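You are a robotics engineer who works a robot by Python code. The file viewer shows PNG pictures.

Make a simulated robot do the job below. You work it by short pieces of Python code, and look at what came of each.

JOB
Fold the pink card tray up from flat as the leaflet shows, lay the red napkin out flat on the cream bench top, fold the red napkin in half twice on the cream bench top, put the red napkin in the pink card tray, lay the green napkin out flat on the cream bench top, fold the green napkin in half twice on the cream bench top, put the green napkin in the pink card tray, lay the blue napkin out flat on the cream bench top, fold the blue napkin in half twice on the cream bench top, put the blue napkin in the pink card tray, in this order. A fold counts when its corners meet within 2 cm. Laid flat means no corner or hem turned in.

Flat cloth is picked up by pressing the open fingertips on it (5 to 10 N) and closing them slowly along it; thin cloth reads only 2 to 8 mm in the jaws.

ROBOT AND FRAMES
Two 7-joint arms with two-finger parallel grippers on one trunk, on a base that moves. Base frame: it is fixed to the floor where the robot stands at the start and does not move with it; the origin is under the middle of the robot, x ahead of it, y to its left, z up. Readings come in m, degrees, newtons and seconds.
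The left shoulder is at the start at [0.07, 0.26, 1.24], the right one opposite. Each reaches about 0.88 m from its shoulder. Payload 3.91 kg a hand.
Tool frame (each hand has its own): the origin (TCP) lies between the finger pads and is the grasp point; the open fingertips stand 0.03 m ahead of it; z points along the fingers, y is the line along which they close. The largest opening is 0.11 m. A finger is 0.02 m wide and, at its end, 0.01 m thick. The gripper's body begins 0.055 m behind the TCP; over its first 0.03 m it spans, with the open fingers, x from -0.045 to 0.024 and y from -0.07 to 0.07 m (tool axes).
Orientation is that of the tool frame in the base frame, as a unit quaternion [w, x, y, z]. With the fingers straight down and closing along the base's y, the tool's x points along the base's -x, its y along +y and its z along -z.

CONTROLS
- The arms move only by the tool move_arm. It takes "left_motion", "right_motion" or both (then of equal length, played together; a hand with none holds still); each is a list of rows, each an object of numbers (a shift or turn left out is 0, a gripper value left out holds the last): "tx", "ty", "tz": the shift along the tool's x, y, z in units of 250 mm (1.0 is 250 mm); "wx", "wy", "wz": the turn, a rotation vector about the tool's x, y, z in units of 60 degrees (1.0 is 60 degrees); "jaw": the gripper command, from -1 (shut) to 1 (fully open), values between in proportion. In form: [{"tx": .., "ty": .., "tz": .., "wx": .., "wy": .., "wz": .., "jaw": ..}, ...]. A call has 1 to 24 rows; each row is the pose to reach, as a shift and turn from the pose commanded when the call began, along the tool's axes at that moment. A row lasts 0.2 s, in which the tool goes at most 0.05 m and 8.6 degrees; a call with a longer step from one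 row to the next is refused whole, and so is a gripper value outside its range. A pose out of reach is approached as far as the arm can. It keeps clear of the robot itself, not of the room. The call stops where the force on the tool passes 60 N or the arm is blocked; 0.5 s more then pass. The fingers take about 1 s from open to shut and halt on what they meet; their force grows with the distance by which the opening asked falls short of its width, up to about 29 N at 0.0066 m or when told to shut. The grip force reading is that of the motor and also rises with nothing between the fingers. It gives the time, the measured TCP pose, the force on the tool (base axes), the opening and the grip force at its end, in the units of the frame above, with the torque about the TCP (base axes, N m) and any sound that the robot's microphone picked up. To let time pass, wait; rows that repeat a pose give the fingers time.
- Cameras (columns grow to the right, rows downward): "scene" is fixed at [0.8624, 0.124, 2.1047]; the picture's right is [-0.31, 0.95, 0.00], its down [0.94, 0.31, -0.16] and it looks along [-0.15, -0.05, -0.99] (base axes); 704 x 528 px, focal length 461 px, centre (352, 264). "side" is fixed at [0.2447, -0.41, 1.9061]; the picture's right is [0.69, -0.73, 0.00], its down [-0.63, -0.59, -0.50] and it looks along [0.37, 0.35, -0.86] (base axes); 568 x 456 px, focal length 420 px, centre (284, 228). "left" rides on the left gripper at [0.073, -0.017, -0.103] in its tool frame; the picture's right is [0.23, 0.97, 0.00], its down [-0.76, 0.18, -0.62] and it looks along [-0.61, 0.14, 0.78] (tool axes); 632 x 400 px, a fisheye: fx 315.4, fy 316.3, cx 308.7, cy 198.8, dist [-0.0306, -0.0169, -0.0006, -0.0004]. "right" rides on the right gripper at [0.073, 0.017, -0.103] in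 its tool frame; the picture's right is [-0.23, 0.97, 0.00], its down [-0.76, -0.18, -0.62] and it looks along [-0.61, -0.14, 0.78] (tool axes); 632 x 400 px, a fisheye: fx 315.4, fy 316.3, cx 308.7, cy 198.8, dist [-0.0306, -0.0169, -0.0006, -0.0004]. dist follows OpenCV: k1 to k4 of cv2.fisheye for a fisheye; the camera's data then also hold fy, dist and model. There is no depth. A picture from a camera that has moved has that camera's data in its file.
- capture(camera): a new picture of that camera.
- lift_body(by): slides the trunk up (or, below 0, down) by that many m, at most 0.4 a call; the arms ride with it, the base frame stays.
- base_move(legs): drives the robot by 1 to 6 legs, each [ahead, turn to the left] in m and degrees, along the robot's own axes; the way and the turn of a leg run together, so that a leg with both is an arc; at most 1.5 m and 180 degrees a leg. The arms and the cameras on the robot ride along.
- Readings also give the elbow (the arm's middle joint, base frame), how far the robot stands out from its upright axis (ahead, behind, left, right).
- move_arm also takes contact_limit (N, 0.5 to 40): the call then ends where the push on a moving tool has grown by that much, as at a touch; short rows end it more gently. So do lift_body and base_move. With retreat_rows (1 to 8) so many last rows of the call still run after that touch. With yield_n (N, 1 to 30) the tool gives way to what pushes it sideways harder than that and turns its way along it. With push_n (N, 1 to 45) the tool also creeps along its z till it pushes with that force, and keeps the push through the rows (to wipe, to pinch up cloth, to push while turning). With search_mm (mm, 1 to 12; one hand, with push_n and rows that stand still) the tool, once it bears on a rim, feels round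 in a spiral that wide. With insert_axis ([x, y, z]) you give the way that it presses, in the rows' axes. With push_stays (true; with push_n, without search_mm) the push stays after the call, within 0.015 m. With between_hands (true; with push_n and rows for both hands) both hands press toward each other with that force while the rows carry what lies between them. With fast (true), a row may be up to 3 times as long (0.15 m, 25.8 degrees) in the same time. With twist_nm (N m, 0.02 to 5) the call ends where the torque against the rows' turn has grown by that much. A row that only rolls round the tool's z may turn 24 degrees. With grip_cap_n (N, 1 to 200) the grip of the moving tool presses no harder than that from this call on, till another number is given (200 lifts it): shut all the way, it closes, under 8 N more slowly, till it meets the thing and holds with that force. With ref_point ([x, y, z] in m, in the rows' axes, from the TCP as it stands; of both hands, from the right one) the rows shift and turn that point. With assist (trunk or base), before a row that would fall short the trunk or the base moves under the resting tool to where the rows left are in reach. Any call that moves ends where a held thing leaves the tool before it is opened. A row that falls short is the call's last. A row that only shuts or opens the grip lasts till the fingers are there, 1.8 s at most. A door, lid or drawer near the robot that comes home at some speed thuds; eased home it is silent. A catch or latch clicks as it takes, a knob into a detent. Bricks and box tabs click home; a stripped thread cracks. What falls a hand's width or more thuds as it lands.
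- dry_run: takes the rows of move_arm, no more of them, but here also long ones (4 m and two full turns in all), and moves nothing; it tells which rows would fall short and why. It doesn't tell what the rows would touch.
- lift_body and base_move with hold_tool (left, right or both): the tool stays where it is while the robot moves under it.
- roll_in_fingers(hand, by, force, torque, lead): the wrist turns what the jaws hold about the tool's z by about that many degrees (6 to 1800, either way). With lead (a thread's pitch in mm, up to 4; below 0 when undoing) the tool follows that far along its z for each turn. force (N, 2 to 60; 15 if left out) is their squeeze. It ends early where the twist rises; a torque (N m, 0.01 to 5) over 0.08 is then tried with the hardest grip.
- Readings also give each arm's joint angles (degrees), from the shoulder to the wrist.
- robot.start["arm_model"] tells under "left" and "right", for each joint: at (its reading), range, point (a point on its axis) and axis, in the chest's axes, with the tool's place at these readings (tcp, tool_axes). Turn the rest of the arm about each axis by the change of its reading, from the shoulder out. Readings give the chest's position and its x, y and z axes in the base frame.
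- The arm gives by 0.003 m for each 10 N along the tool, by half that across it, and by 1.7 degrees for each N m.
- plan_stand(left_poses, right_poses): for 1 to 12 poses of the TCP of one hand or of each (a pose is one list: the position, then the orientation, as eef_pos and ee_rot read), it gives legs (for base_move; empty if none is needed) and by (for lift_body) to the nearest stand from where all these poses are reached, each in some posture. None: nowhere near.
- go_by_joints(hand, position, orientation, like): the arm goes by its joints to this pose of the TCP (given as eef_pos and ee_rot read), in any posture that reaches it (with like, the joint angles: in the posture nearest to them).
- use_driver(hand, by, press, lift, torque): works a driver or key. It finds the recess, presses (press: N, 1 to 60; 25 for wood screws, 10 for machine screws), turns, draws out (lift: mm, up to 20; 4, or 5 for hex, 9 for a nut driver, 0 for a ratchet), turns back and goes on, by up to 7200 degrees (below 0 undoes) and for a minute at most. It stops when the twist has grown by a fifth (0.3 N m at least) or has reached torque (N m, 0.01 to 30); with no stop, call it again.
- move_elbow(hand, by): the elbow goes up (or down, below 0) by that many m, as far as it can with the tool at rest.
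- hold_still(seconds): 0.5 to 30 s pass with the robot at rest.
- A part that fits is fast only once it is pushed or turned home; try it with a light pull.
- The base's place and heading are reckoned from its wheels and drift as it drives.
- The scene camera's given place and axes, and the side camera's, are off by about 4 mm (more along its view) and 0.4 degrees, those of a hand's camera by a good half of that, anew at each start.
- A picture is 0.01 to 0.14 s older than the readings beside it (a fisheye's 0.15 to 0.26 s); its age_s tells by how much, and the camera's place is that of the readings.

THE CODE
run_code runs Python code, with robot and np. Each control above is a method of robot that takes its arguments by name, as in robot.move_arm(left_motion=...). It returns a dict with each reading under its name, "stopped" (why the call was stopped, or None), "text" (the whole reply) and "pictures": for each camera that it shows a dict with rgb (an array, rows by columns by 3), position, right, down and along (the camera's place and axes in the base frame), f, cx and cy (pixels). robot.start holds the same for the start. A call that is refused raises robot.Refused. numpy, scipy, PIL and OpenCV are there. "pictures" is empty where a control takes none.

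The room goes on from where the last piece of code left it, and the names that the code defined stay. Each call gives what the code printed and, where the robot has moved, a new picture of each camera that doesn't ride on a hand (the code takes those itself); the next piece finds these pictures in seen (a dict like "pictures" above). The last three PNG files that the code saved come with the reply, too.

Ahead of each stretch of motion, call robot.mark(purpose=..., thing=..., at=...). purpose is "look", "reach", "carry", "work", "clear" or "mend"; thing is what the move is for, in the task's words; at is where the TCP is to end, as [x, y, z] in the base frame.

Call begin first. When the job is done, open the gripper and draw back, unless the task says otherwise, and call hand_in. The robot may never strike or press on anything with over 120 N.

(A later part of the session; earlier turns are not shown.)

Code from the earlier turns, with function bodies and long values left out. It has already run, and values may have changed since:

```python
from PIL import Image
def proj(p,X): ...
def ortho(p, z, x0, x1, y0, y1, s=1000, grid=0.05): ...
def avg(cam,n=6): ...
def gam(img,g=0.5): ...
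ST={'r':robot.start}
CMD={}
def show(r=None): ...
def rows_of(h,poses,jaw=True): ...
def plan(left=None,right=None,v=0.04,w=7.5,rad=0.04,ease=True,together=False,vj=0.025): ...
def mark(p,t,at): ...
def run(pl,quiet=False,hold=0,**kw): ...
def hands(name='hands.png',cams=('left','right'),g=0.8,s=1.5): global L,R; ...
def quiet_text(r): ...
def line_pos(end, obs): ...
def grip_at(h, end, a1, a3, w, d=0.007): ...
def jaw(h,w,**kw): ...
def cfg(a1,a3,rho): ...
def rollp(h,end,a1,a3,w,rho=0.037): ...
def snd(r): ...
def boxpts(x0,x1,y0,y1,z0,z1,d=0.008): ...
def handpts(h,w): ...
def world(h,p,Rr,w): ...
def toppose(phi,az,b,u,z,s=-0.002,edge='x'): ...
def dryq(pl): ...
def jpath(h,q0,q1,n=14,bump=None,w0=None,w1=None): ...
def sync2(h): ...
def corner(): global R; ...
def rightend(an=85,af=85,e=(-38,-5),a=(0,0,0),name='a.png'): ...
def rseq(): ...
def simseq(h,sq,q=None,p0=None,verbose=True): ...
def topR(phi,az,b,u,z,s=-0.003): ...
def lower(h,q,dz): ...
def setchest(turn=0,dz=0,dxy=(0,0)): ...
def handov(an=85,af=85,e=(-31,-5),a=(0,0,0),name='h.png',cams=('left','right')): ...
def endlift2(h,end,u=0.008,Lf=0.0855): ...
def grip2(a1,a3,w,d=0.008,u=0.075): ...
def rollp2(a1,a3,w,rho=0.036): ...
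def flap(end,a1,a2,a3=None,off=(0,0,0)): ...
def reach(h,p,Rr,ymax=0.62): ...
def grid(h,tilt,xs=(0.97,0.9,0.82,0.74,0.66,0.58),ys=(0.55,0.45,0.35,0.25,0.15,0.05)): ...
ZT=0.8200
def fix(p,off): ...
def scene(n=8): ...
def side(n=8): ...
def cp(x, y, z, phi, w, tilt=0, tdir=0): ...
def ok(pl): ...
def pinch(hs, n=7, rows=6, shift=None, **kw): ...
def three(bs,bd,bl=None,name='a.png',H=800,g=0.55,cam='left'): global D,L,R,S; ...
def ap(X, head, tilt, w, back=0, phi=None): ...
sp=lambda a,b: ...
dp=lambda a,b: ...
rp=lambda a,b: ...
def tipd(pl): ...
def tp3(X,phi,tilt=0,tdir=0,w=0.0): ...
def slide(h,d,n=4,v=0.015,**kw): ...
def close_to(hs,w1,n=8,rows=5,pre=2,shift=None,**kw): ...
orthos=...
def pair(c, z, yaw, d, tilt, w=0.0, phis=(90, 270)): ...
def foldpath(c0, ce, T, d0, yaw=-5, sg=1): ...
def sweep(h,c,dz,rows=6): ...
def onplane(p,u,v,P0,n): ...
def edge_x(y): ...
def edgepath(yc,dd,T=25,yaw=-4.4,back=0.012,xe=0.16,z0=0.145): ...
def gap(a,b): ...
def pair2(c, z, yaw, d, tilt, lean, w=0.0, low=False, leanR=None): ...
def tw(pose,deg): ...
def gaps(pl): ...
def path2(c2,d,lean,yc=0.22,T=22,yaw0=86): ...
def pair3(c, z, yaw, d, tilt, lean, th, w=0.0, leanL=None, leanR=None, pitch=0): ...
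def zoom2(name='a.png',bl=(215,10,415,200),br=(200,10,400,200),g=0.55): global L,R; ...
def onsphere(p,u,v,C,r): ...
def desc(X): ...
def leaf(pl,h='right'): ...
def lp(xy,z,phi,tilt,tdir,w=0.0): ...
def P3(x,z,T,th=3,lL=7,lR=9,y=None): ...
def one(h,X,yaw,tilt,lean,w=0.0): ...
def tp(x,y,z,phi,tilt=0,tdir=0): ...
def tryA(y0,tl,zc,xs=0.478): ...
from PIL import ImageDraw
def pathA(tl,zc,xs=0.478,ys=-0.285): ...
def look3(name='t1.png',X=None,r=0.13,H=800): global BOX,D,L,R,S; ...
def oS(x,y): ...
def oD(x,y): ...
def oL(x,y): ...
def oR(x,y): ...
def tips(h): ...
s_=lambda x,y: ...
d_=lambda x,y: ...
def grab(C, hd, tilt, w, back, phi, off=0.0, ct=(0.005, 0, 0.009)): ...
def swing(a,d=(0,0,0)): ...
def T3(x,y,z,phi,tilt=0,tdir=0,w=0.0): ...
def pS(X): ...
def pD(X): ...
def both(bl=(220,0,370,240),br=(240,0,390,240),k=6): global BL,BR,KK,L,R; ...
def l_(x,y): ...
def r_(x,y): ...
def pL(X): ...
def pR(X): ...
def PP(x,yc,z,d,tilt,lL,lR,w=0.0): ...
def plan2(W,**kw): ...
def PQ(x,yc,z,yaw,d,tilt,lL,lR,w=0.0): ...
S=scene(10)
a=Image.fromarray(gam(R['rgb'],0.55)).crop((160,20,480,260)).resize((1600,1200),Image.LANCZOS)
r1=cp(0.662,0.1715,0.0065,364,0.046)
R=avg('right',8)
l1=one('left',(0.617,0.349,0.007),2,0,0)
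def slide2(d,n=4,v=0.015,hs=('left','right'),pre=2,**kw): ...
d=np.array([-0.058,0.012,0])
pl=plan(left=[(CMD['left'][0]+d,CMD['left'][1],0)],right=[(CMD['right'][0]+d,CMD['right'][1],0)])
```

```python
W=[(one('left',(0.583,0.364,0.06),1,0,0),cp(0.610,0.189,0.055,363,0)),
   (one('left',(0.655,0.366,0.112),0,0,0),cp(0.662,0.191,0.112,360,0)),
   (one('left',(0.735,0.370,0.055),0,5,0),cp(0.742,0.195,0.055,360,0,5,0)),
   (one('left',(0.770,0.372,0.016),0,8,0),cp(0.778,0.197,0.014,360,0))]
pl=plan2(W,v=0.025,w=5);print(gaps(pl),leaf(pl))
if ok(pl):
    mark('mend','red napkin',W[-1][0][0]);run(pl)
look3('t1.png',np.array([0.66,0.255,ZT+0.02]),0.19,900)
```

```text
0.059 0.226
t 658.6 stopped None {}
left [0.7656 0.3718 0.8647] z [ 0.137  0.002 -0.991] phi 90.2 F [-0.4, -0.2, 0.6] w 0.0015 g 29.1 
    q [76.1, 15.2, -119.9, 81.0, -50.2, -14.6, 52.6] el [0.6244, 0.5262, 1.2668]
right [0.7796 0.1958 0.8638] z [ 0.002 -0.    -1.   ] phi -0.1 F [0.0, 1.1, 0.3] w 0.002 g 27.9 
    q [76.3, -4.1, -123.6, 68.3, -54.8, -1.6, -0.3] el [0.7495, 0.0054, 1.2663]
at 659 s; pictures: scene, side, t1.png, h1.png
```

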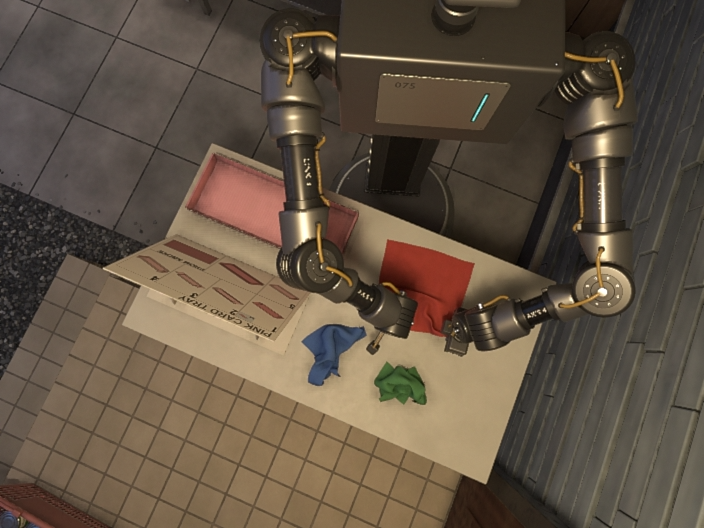

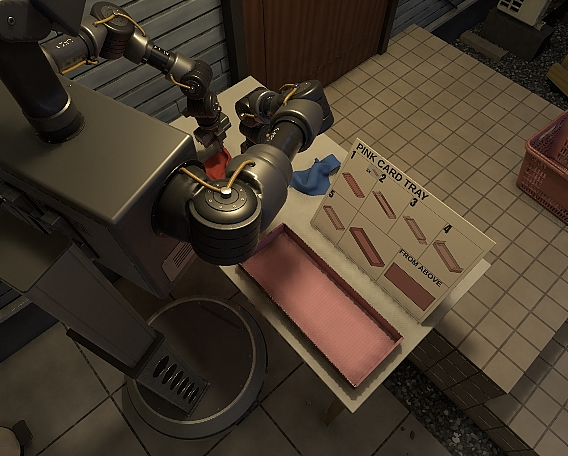

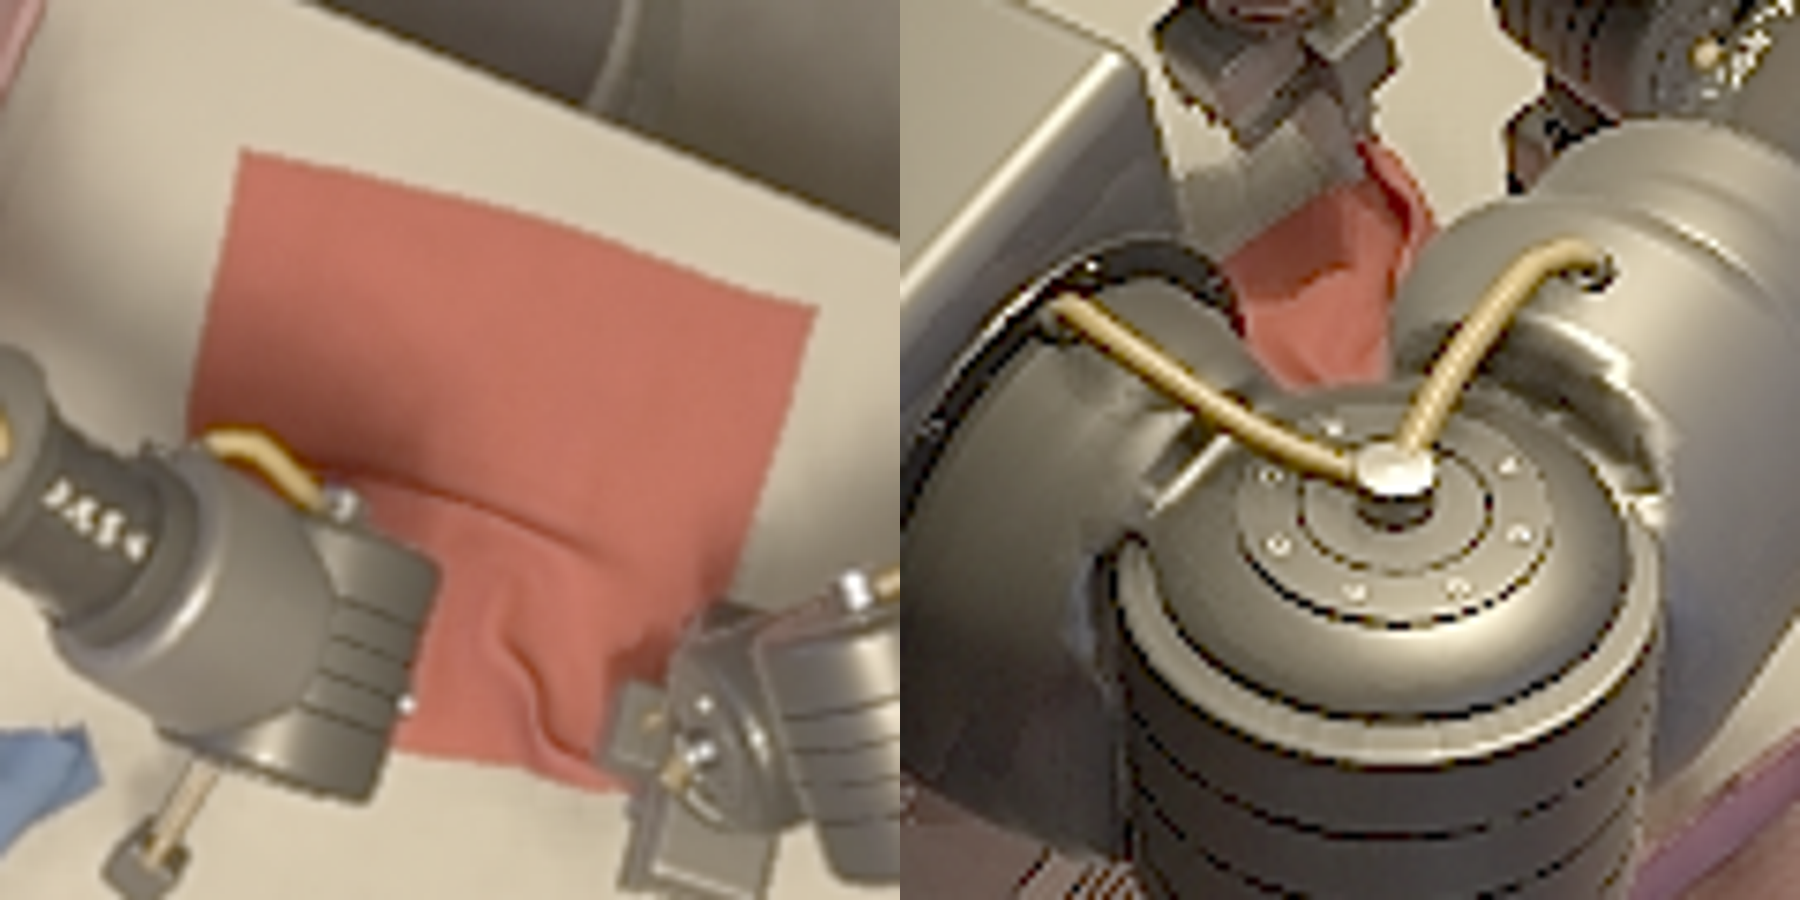

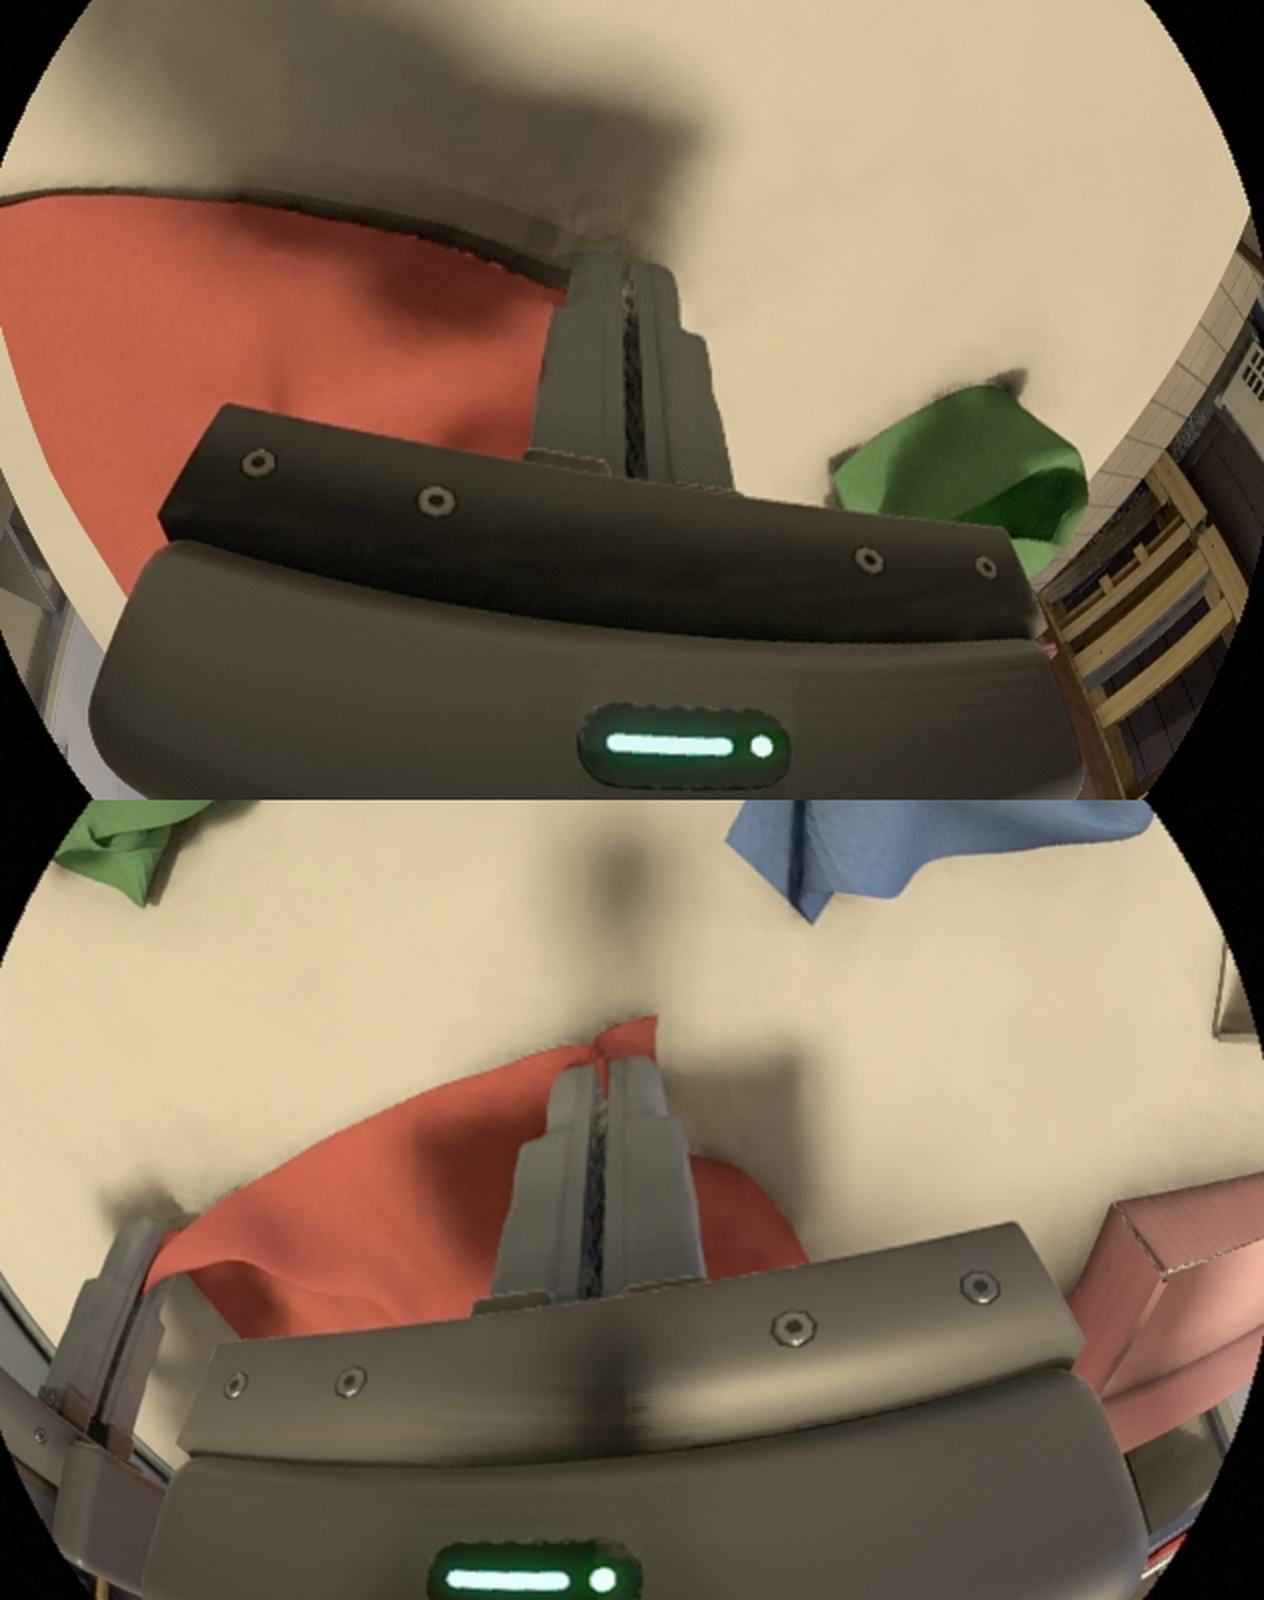

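```python
def tops(name='a.png',x0=0.5,x1=0.86,y0=0.08,y1=0.44,s=2600,z=0.002,cams=None,g=0.55):
    global S
    S=scene(8);ims=[]
    for p in (cams or [S]):
        if p is None: p=S
        q=dict(p);q['rgb']=gam(p['rgb'],g);ims.append(ortho(q,ZT+z,x0,x1,y0,y1,s))
    im=Image.new('RGB',(sum(i.width for i in ims),ims[0].height))
    for k,i in enumerate(ims): im.paste(i,(k*i.width,0))
    im.save(name)
tops(cams=[None,R])
Image.fromarray(gam(avg('right',8)['rgb'],0.6)).crop((20,150,200,300)).resize((1260,1050),Image.LANCZOS).save('h1.png')
```

```text
at 659 s; pictures: a.png, h1.png
```

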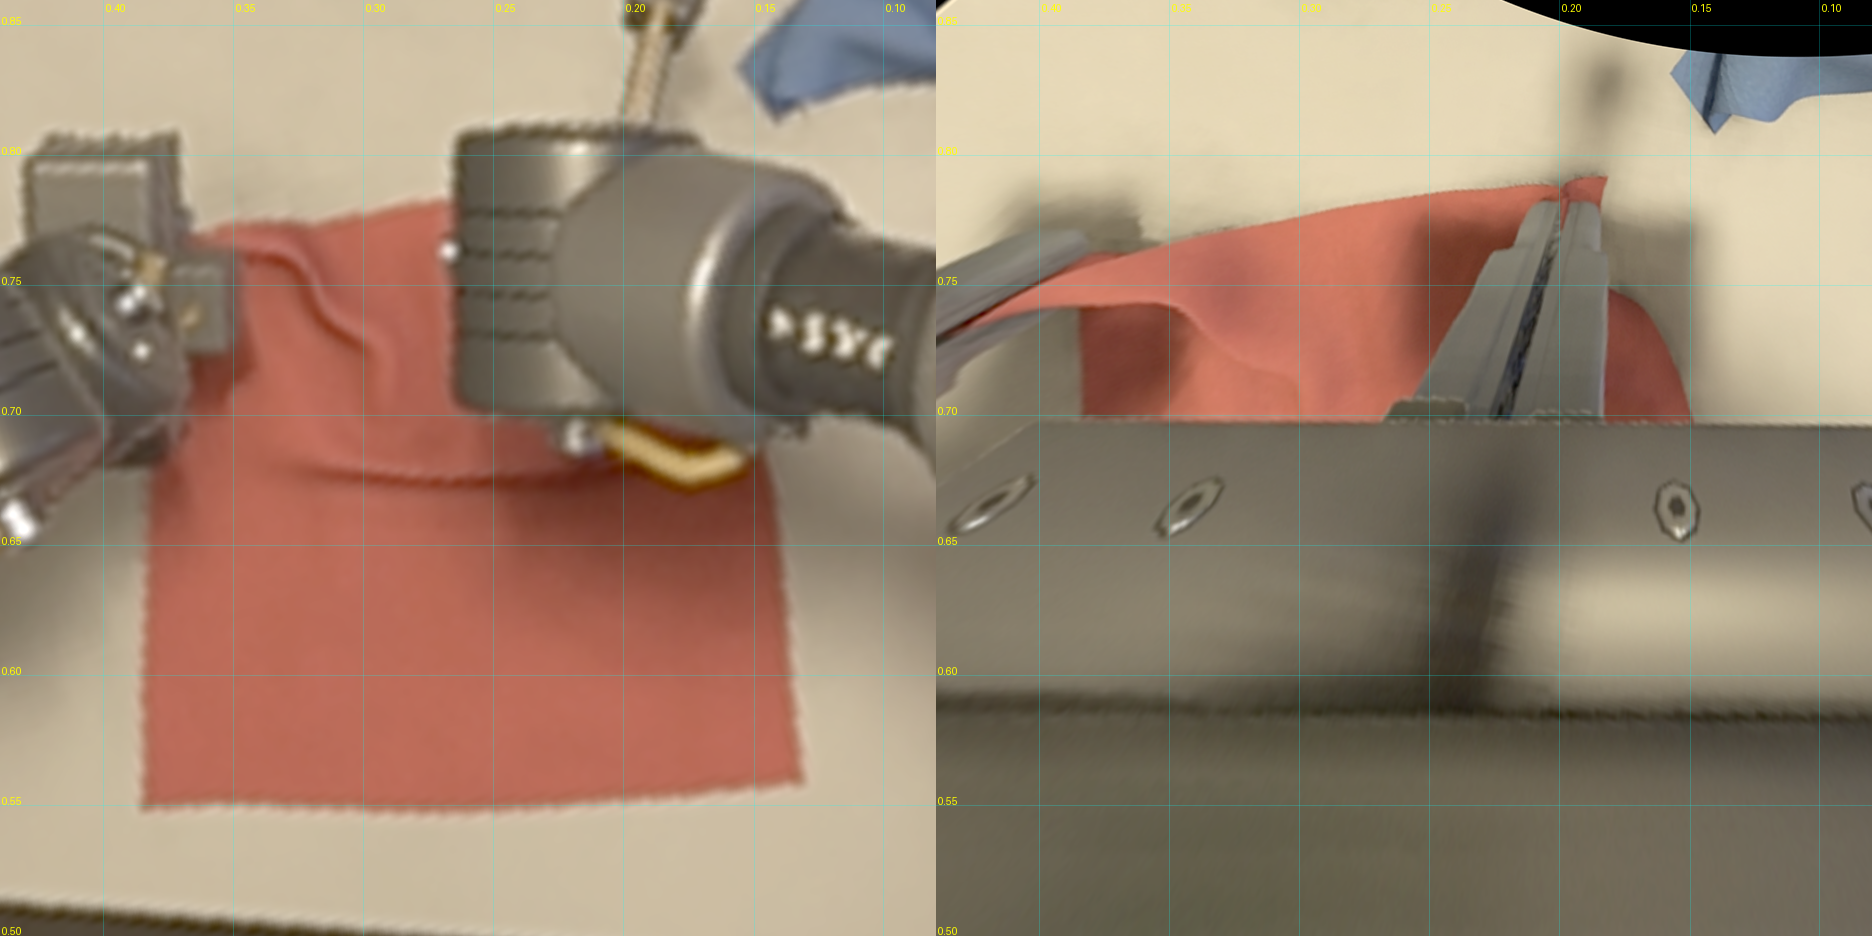

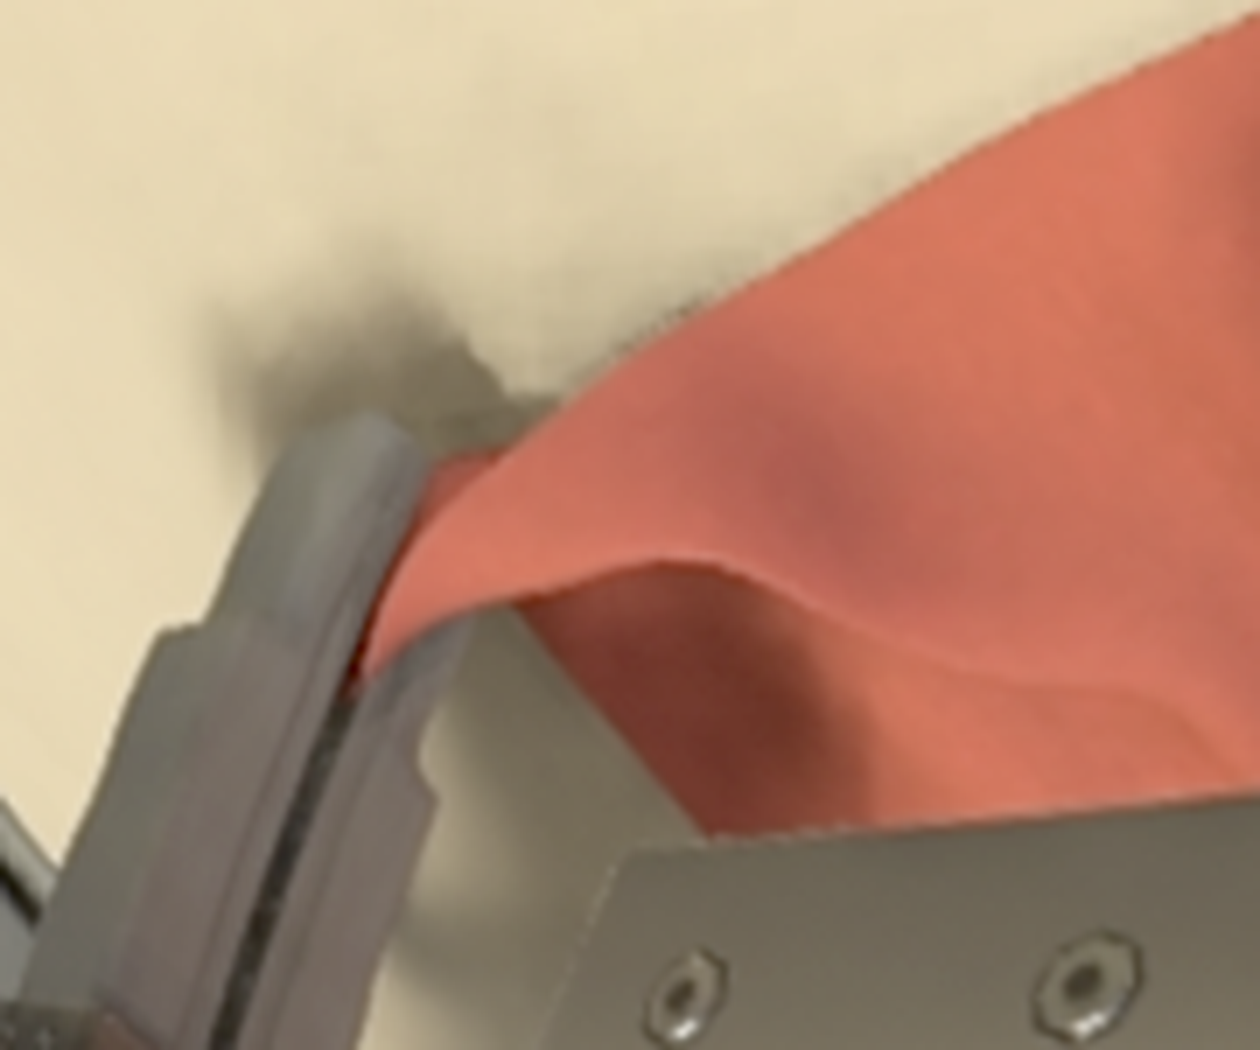

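```python
l1=one('left',(0.778,0.372,0.010),0,8,0);r1=cp(0.787,0.197,0.004,360,0)
mark('mend','red napkin',r1[0])
run(plan(left=[l1],right=[r1],v=0.012),quiet=True)
close_to('right',0.046,6,6,pre=2,shift={'right':[0,-0.023,0]})
l2=one('left',(0.792,0.374,0.006),0,8,0,0.024);l3=one('left',(0.822,0.378,0.012),0,8,0,0.03);l4=one('left',(0.80,0.39,0.07),0,4,0,0.04);l5=cp(0.70,0.385,0.10,90,0.052)
r2=cp(0.787,0.174,0.02,360,0.046);r3=cp(0.775,0.165,0.06,345,0.048);r4=cp(0.74,0.15,0.09,315,0.05);r5=cp(0.69,0.135,0.10,270,0.052)
mark('clear','red napkin',l5[0])
pl=plan(left=[l2,l3,l4,l5],right=[r2,r3,r4,r5],v=0.025,w=8,rad=0.015,together=True,vj=0.015);print(gaps(pl),leaf(pl))
if ok(pl): run(pl)
hands('h1.png');orthos('a.png',0.52,0.84,0.10,0.42,2000)
```

```text
0.084 0.198
t 665.8 stopped None {}
left [0.7019 0.385  0.9492] z [-0.006 -0.003 -1.   ] phi 90.2 F [0.2, -0.5, 0.1] w 0.0522 g 0.1 
    q [85.4, 21.7, -117.3, 101.2, -62.2, -9.3, 65.0] el [0.614, 0.5709, 1.3281]
right [0.6896 0.1333 0.9499] z [ 0.008 -0.006 -1.   ] phi -90.3 F [0.4, -0.3, 0.0] w 0.0515 g 0.1 
    q [81.6, 6.9, -113.3, 106.8, -69.4, -15.3, 112.7] el [0.7807, -0.0613, 1.3042]
at 666 s; pictures: scene, side, h1.png, a.png
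```

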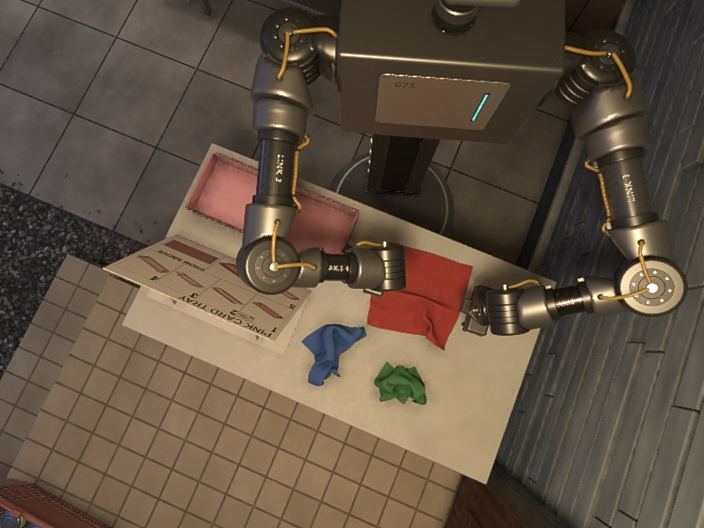

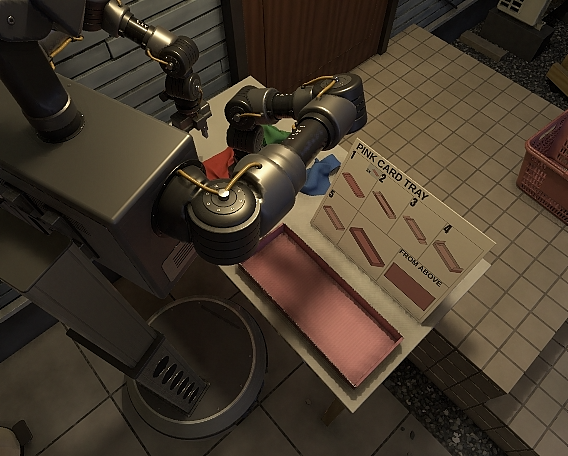

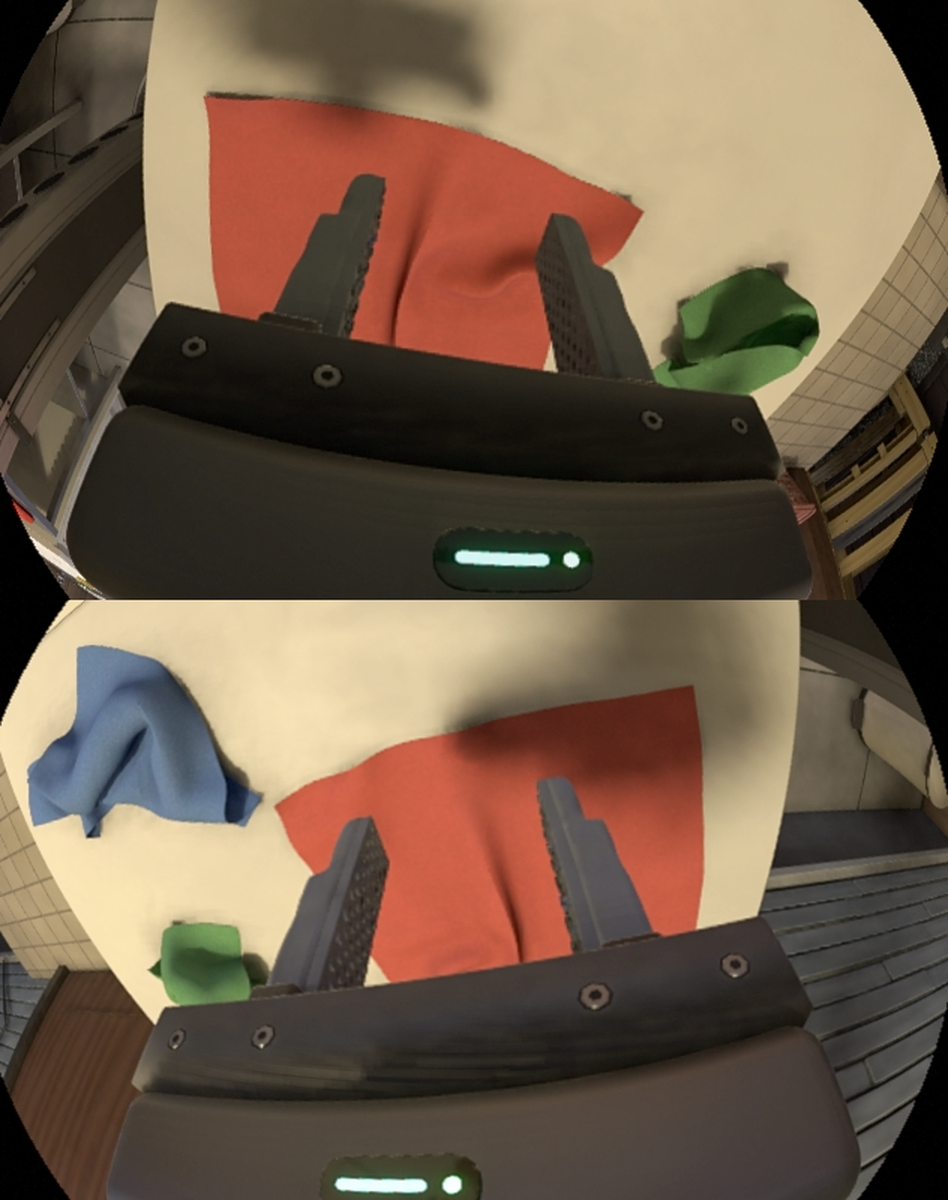

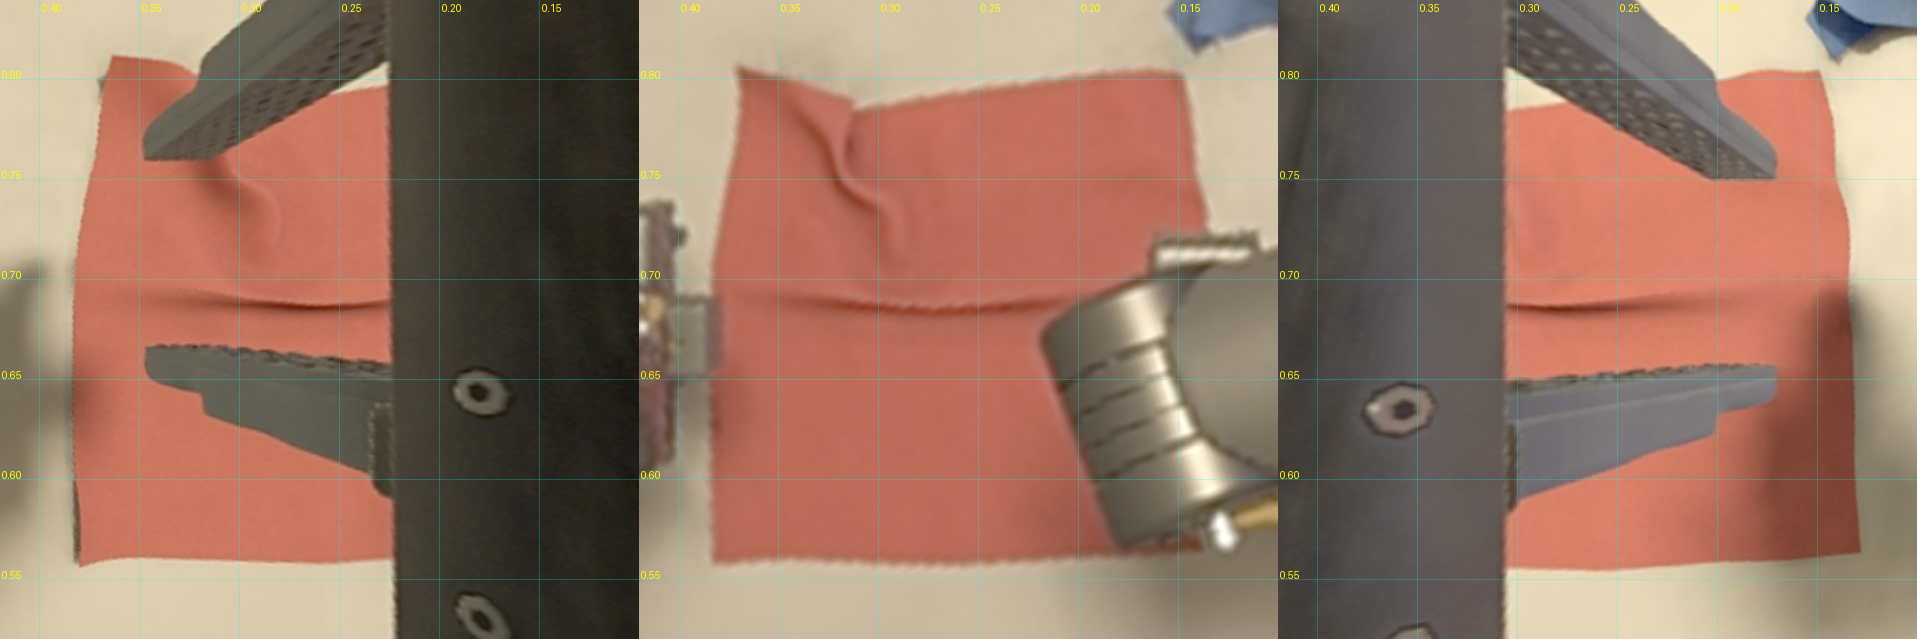

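```python
l1=cp(0.680,0.368,0.005,91,0.052);r1=cp(0.685,0.147,0.005,271,0.052)
pl=plan(left=[cp(0.682,0.370,0.035,91,0.052),l1],right=[cp(0.685,0.146,0.035,271,0.052),r1],v=0.03,together=True);print(gaps(pl))
if ok(pl):
    mark('reach','red napkin',l1[0]);run(pl,quiet=True)
    pinch(['left','right'],7,7);show()
zoom2('h1.png')
```

```text
0.131
t 671.1 stopped None {}
left [0.6811 0.3678 0.851 ] z [ 0.003 -0.003 -1.   ] phi 91.3 F [-1.3, 0.1, 8.7] w 0.0021 g 29.0 
    q [73.7, 17.9, -120.7, 91.3, -54.3, -16.2, 60.3] el [0.612, 0.5476, 1.2528]
right [0.6863 0.1465 0.8505] z [ 0.006  0.003 -1.   ] phi -89.4 F [0.4, 0.0, 6.9] w 0.0022 g 24.3 
    q [70.6, 4.0, -118.5, 91.0, -60.4, -20.1, 99.5] el [0.7558, -0.048, 1.2345]
at 671 s; pictures: scene, side, h1.png
```

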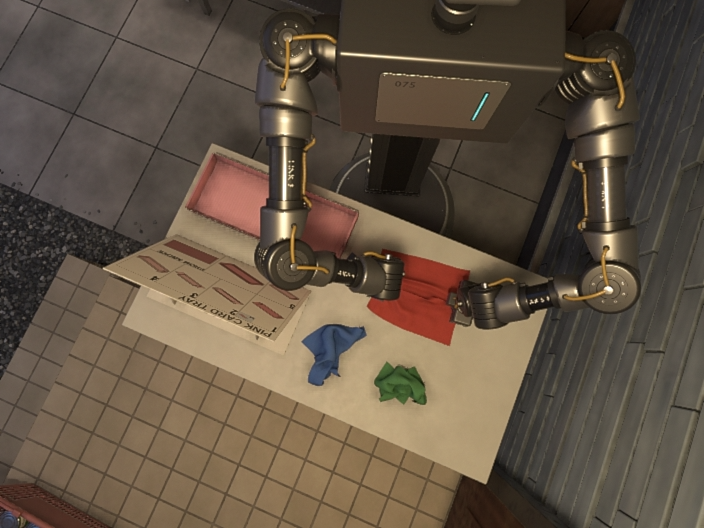

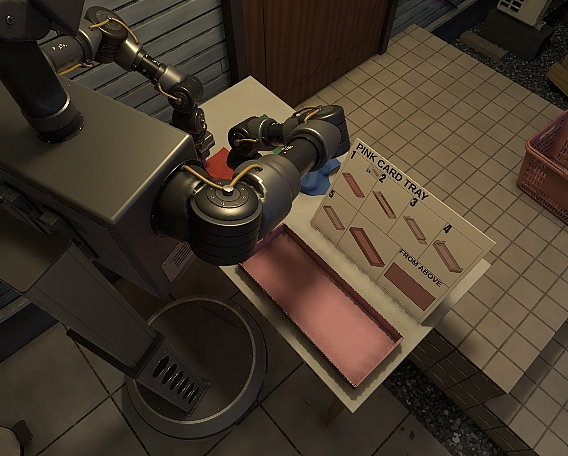

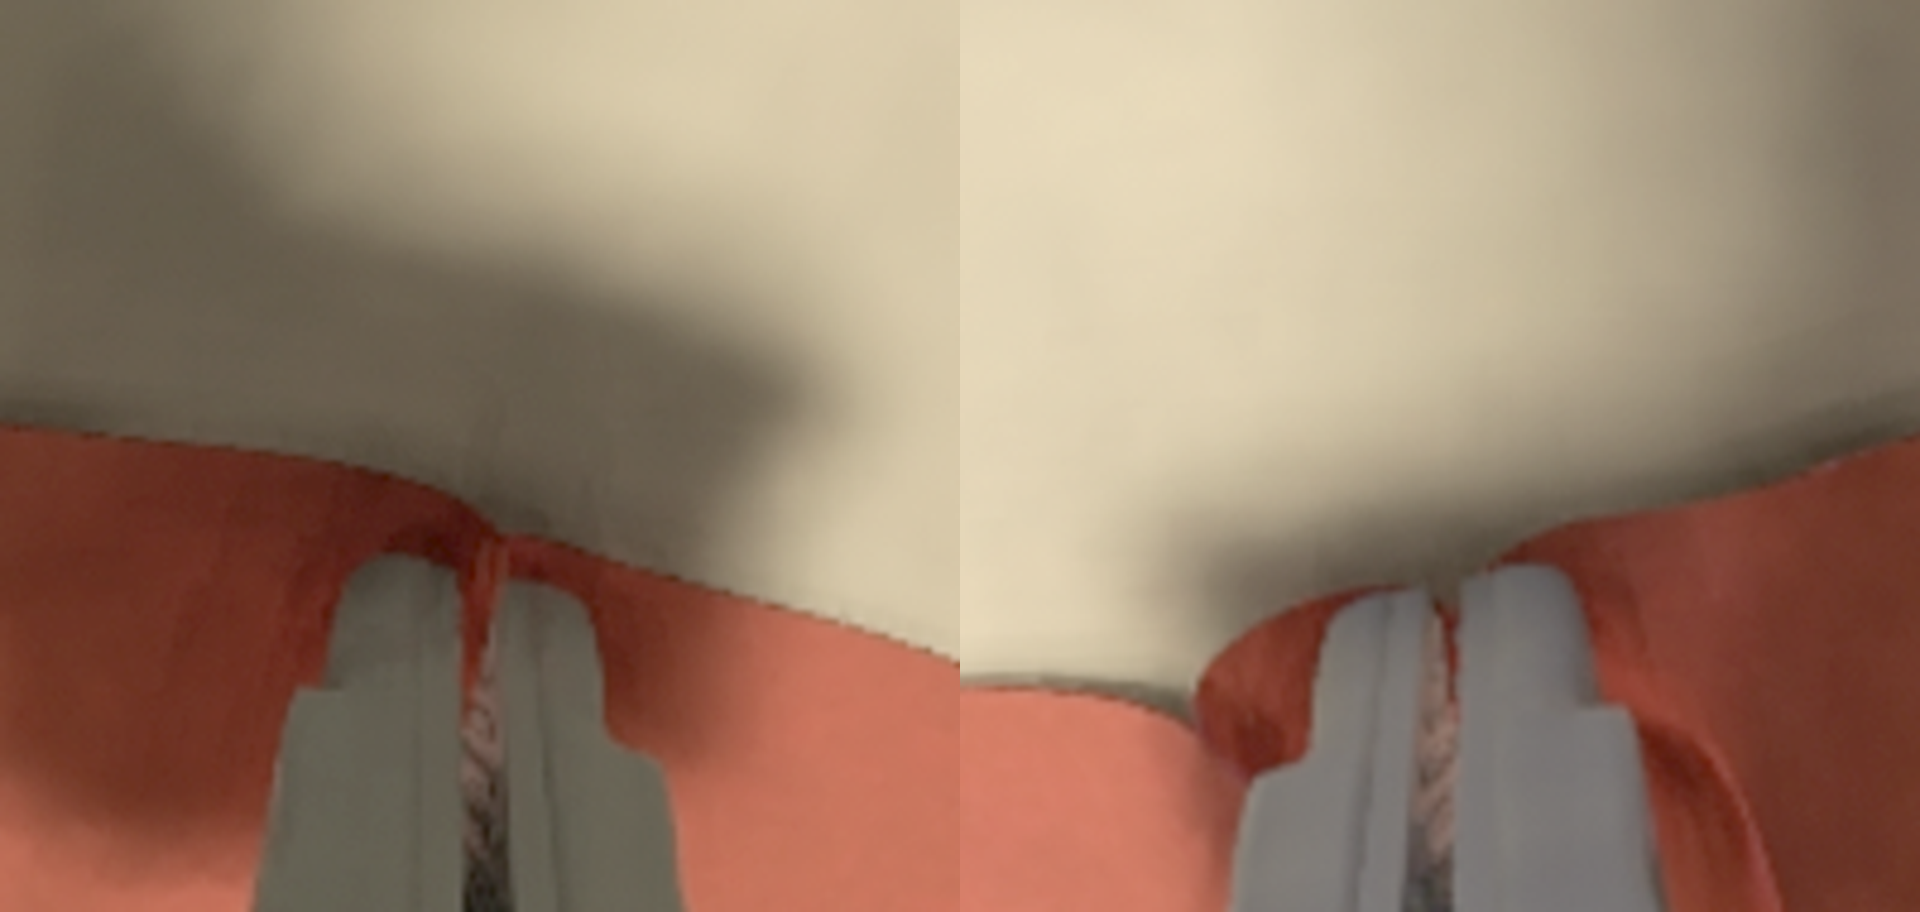

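```python
yc=0.262;ex=edge_x(yc);dd=0.222
W=[pair((0.683,0.2575),0.06,0,dd,0),pair((0.66,0.259),0.14,-2,dd,-3),pair((0.56,0.261),0.145,-4.4,dd,-15),pair((ex-0.018,yc),0.13,-4.4,dd,-25)]
pl=plan2(W,v=0.035,w=6);print(gaps(pl),leaf(pl))
if ok(pl):
    mark('work','red napkin',W[-1][0][0]);run(pl)
look3('t1.png',np.array([ex-0.018,yc,ZT+0.07]),0.17,900)
```

```text
0.131 0.199
t 673.9 stopped None {}
left [0.5048 0.3711 0.9783] z [-0.428  0.038 -0.903] phi 85.4 F [-0.1, -1.1, -0.9] w 0.0021 g 29.0 
    q [82.9, 22.6, -118.2, 125.4, -71.5, 2.3, 82.7] el [0.6066, 0.5734, 1.3155]
right [0.4864 0.1483 0.9785] z [-0.419  0.026 -0.907] phi -94.1 F [0.0, -0.1, 0.5] w 0.0022 g 25.0 
    q [73.6, 1.0, -109.0, 122.2, -63.9, -6.9, 134.8] el [0.7563, -0.0226, 1.2559]
at 675 s; pictures: scene, side, t1.png, h1.png
```

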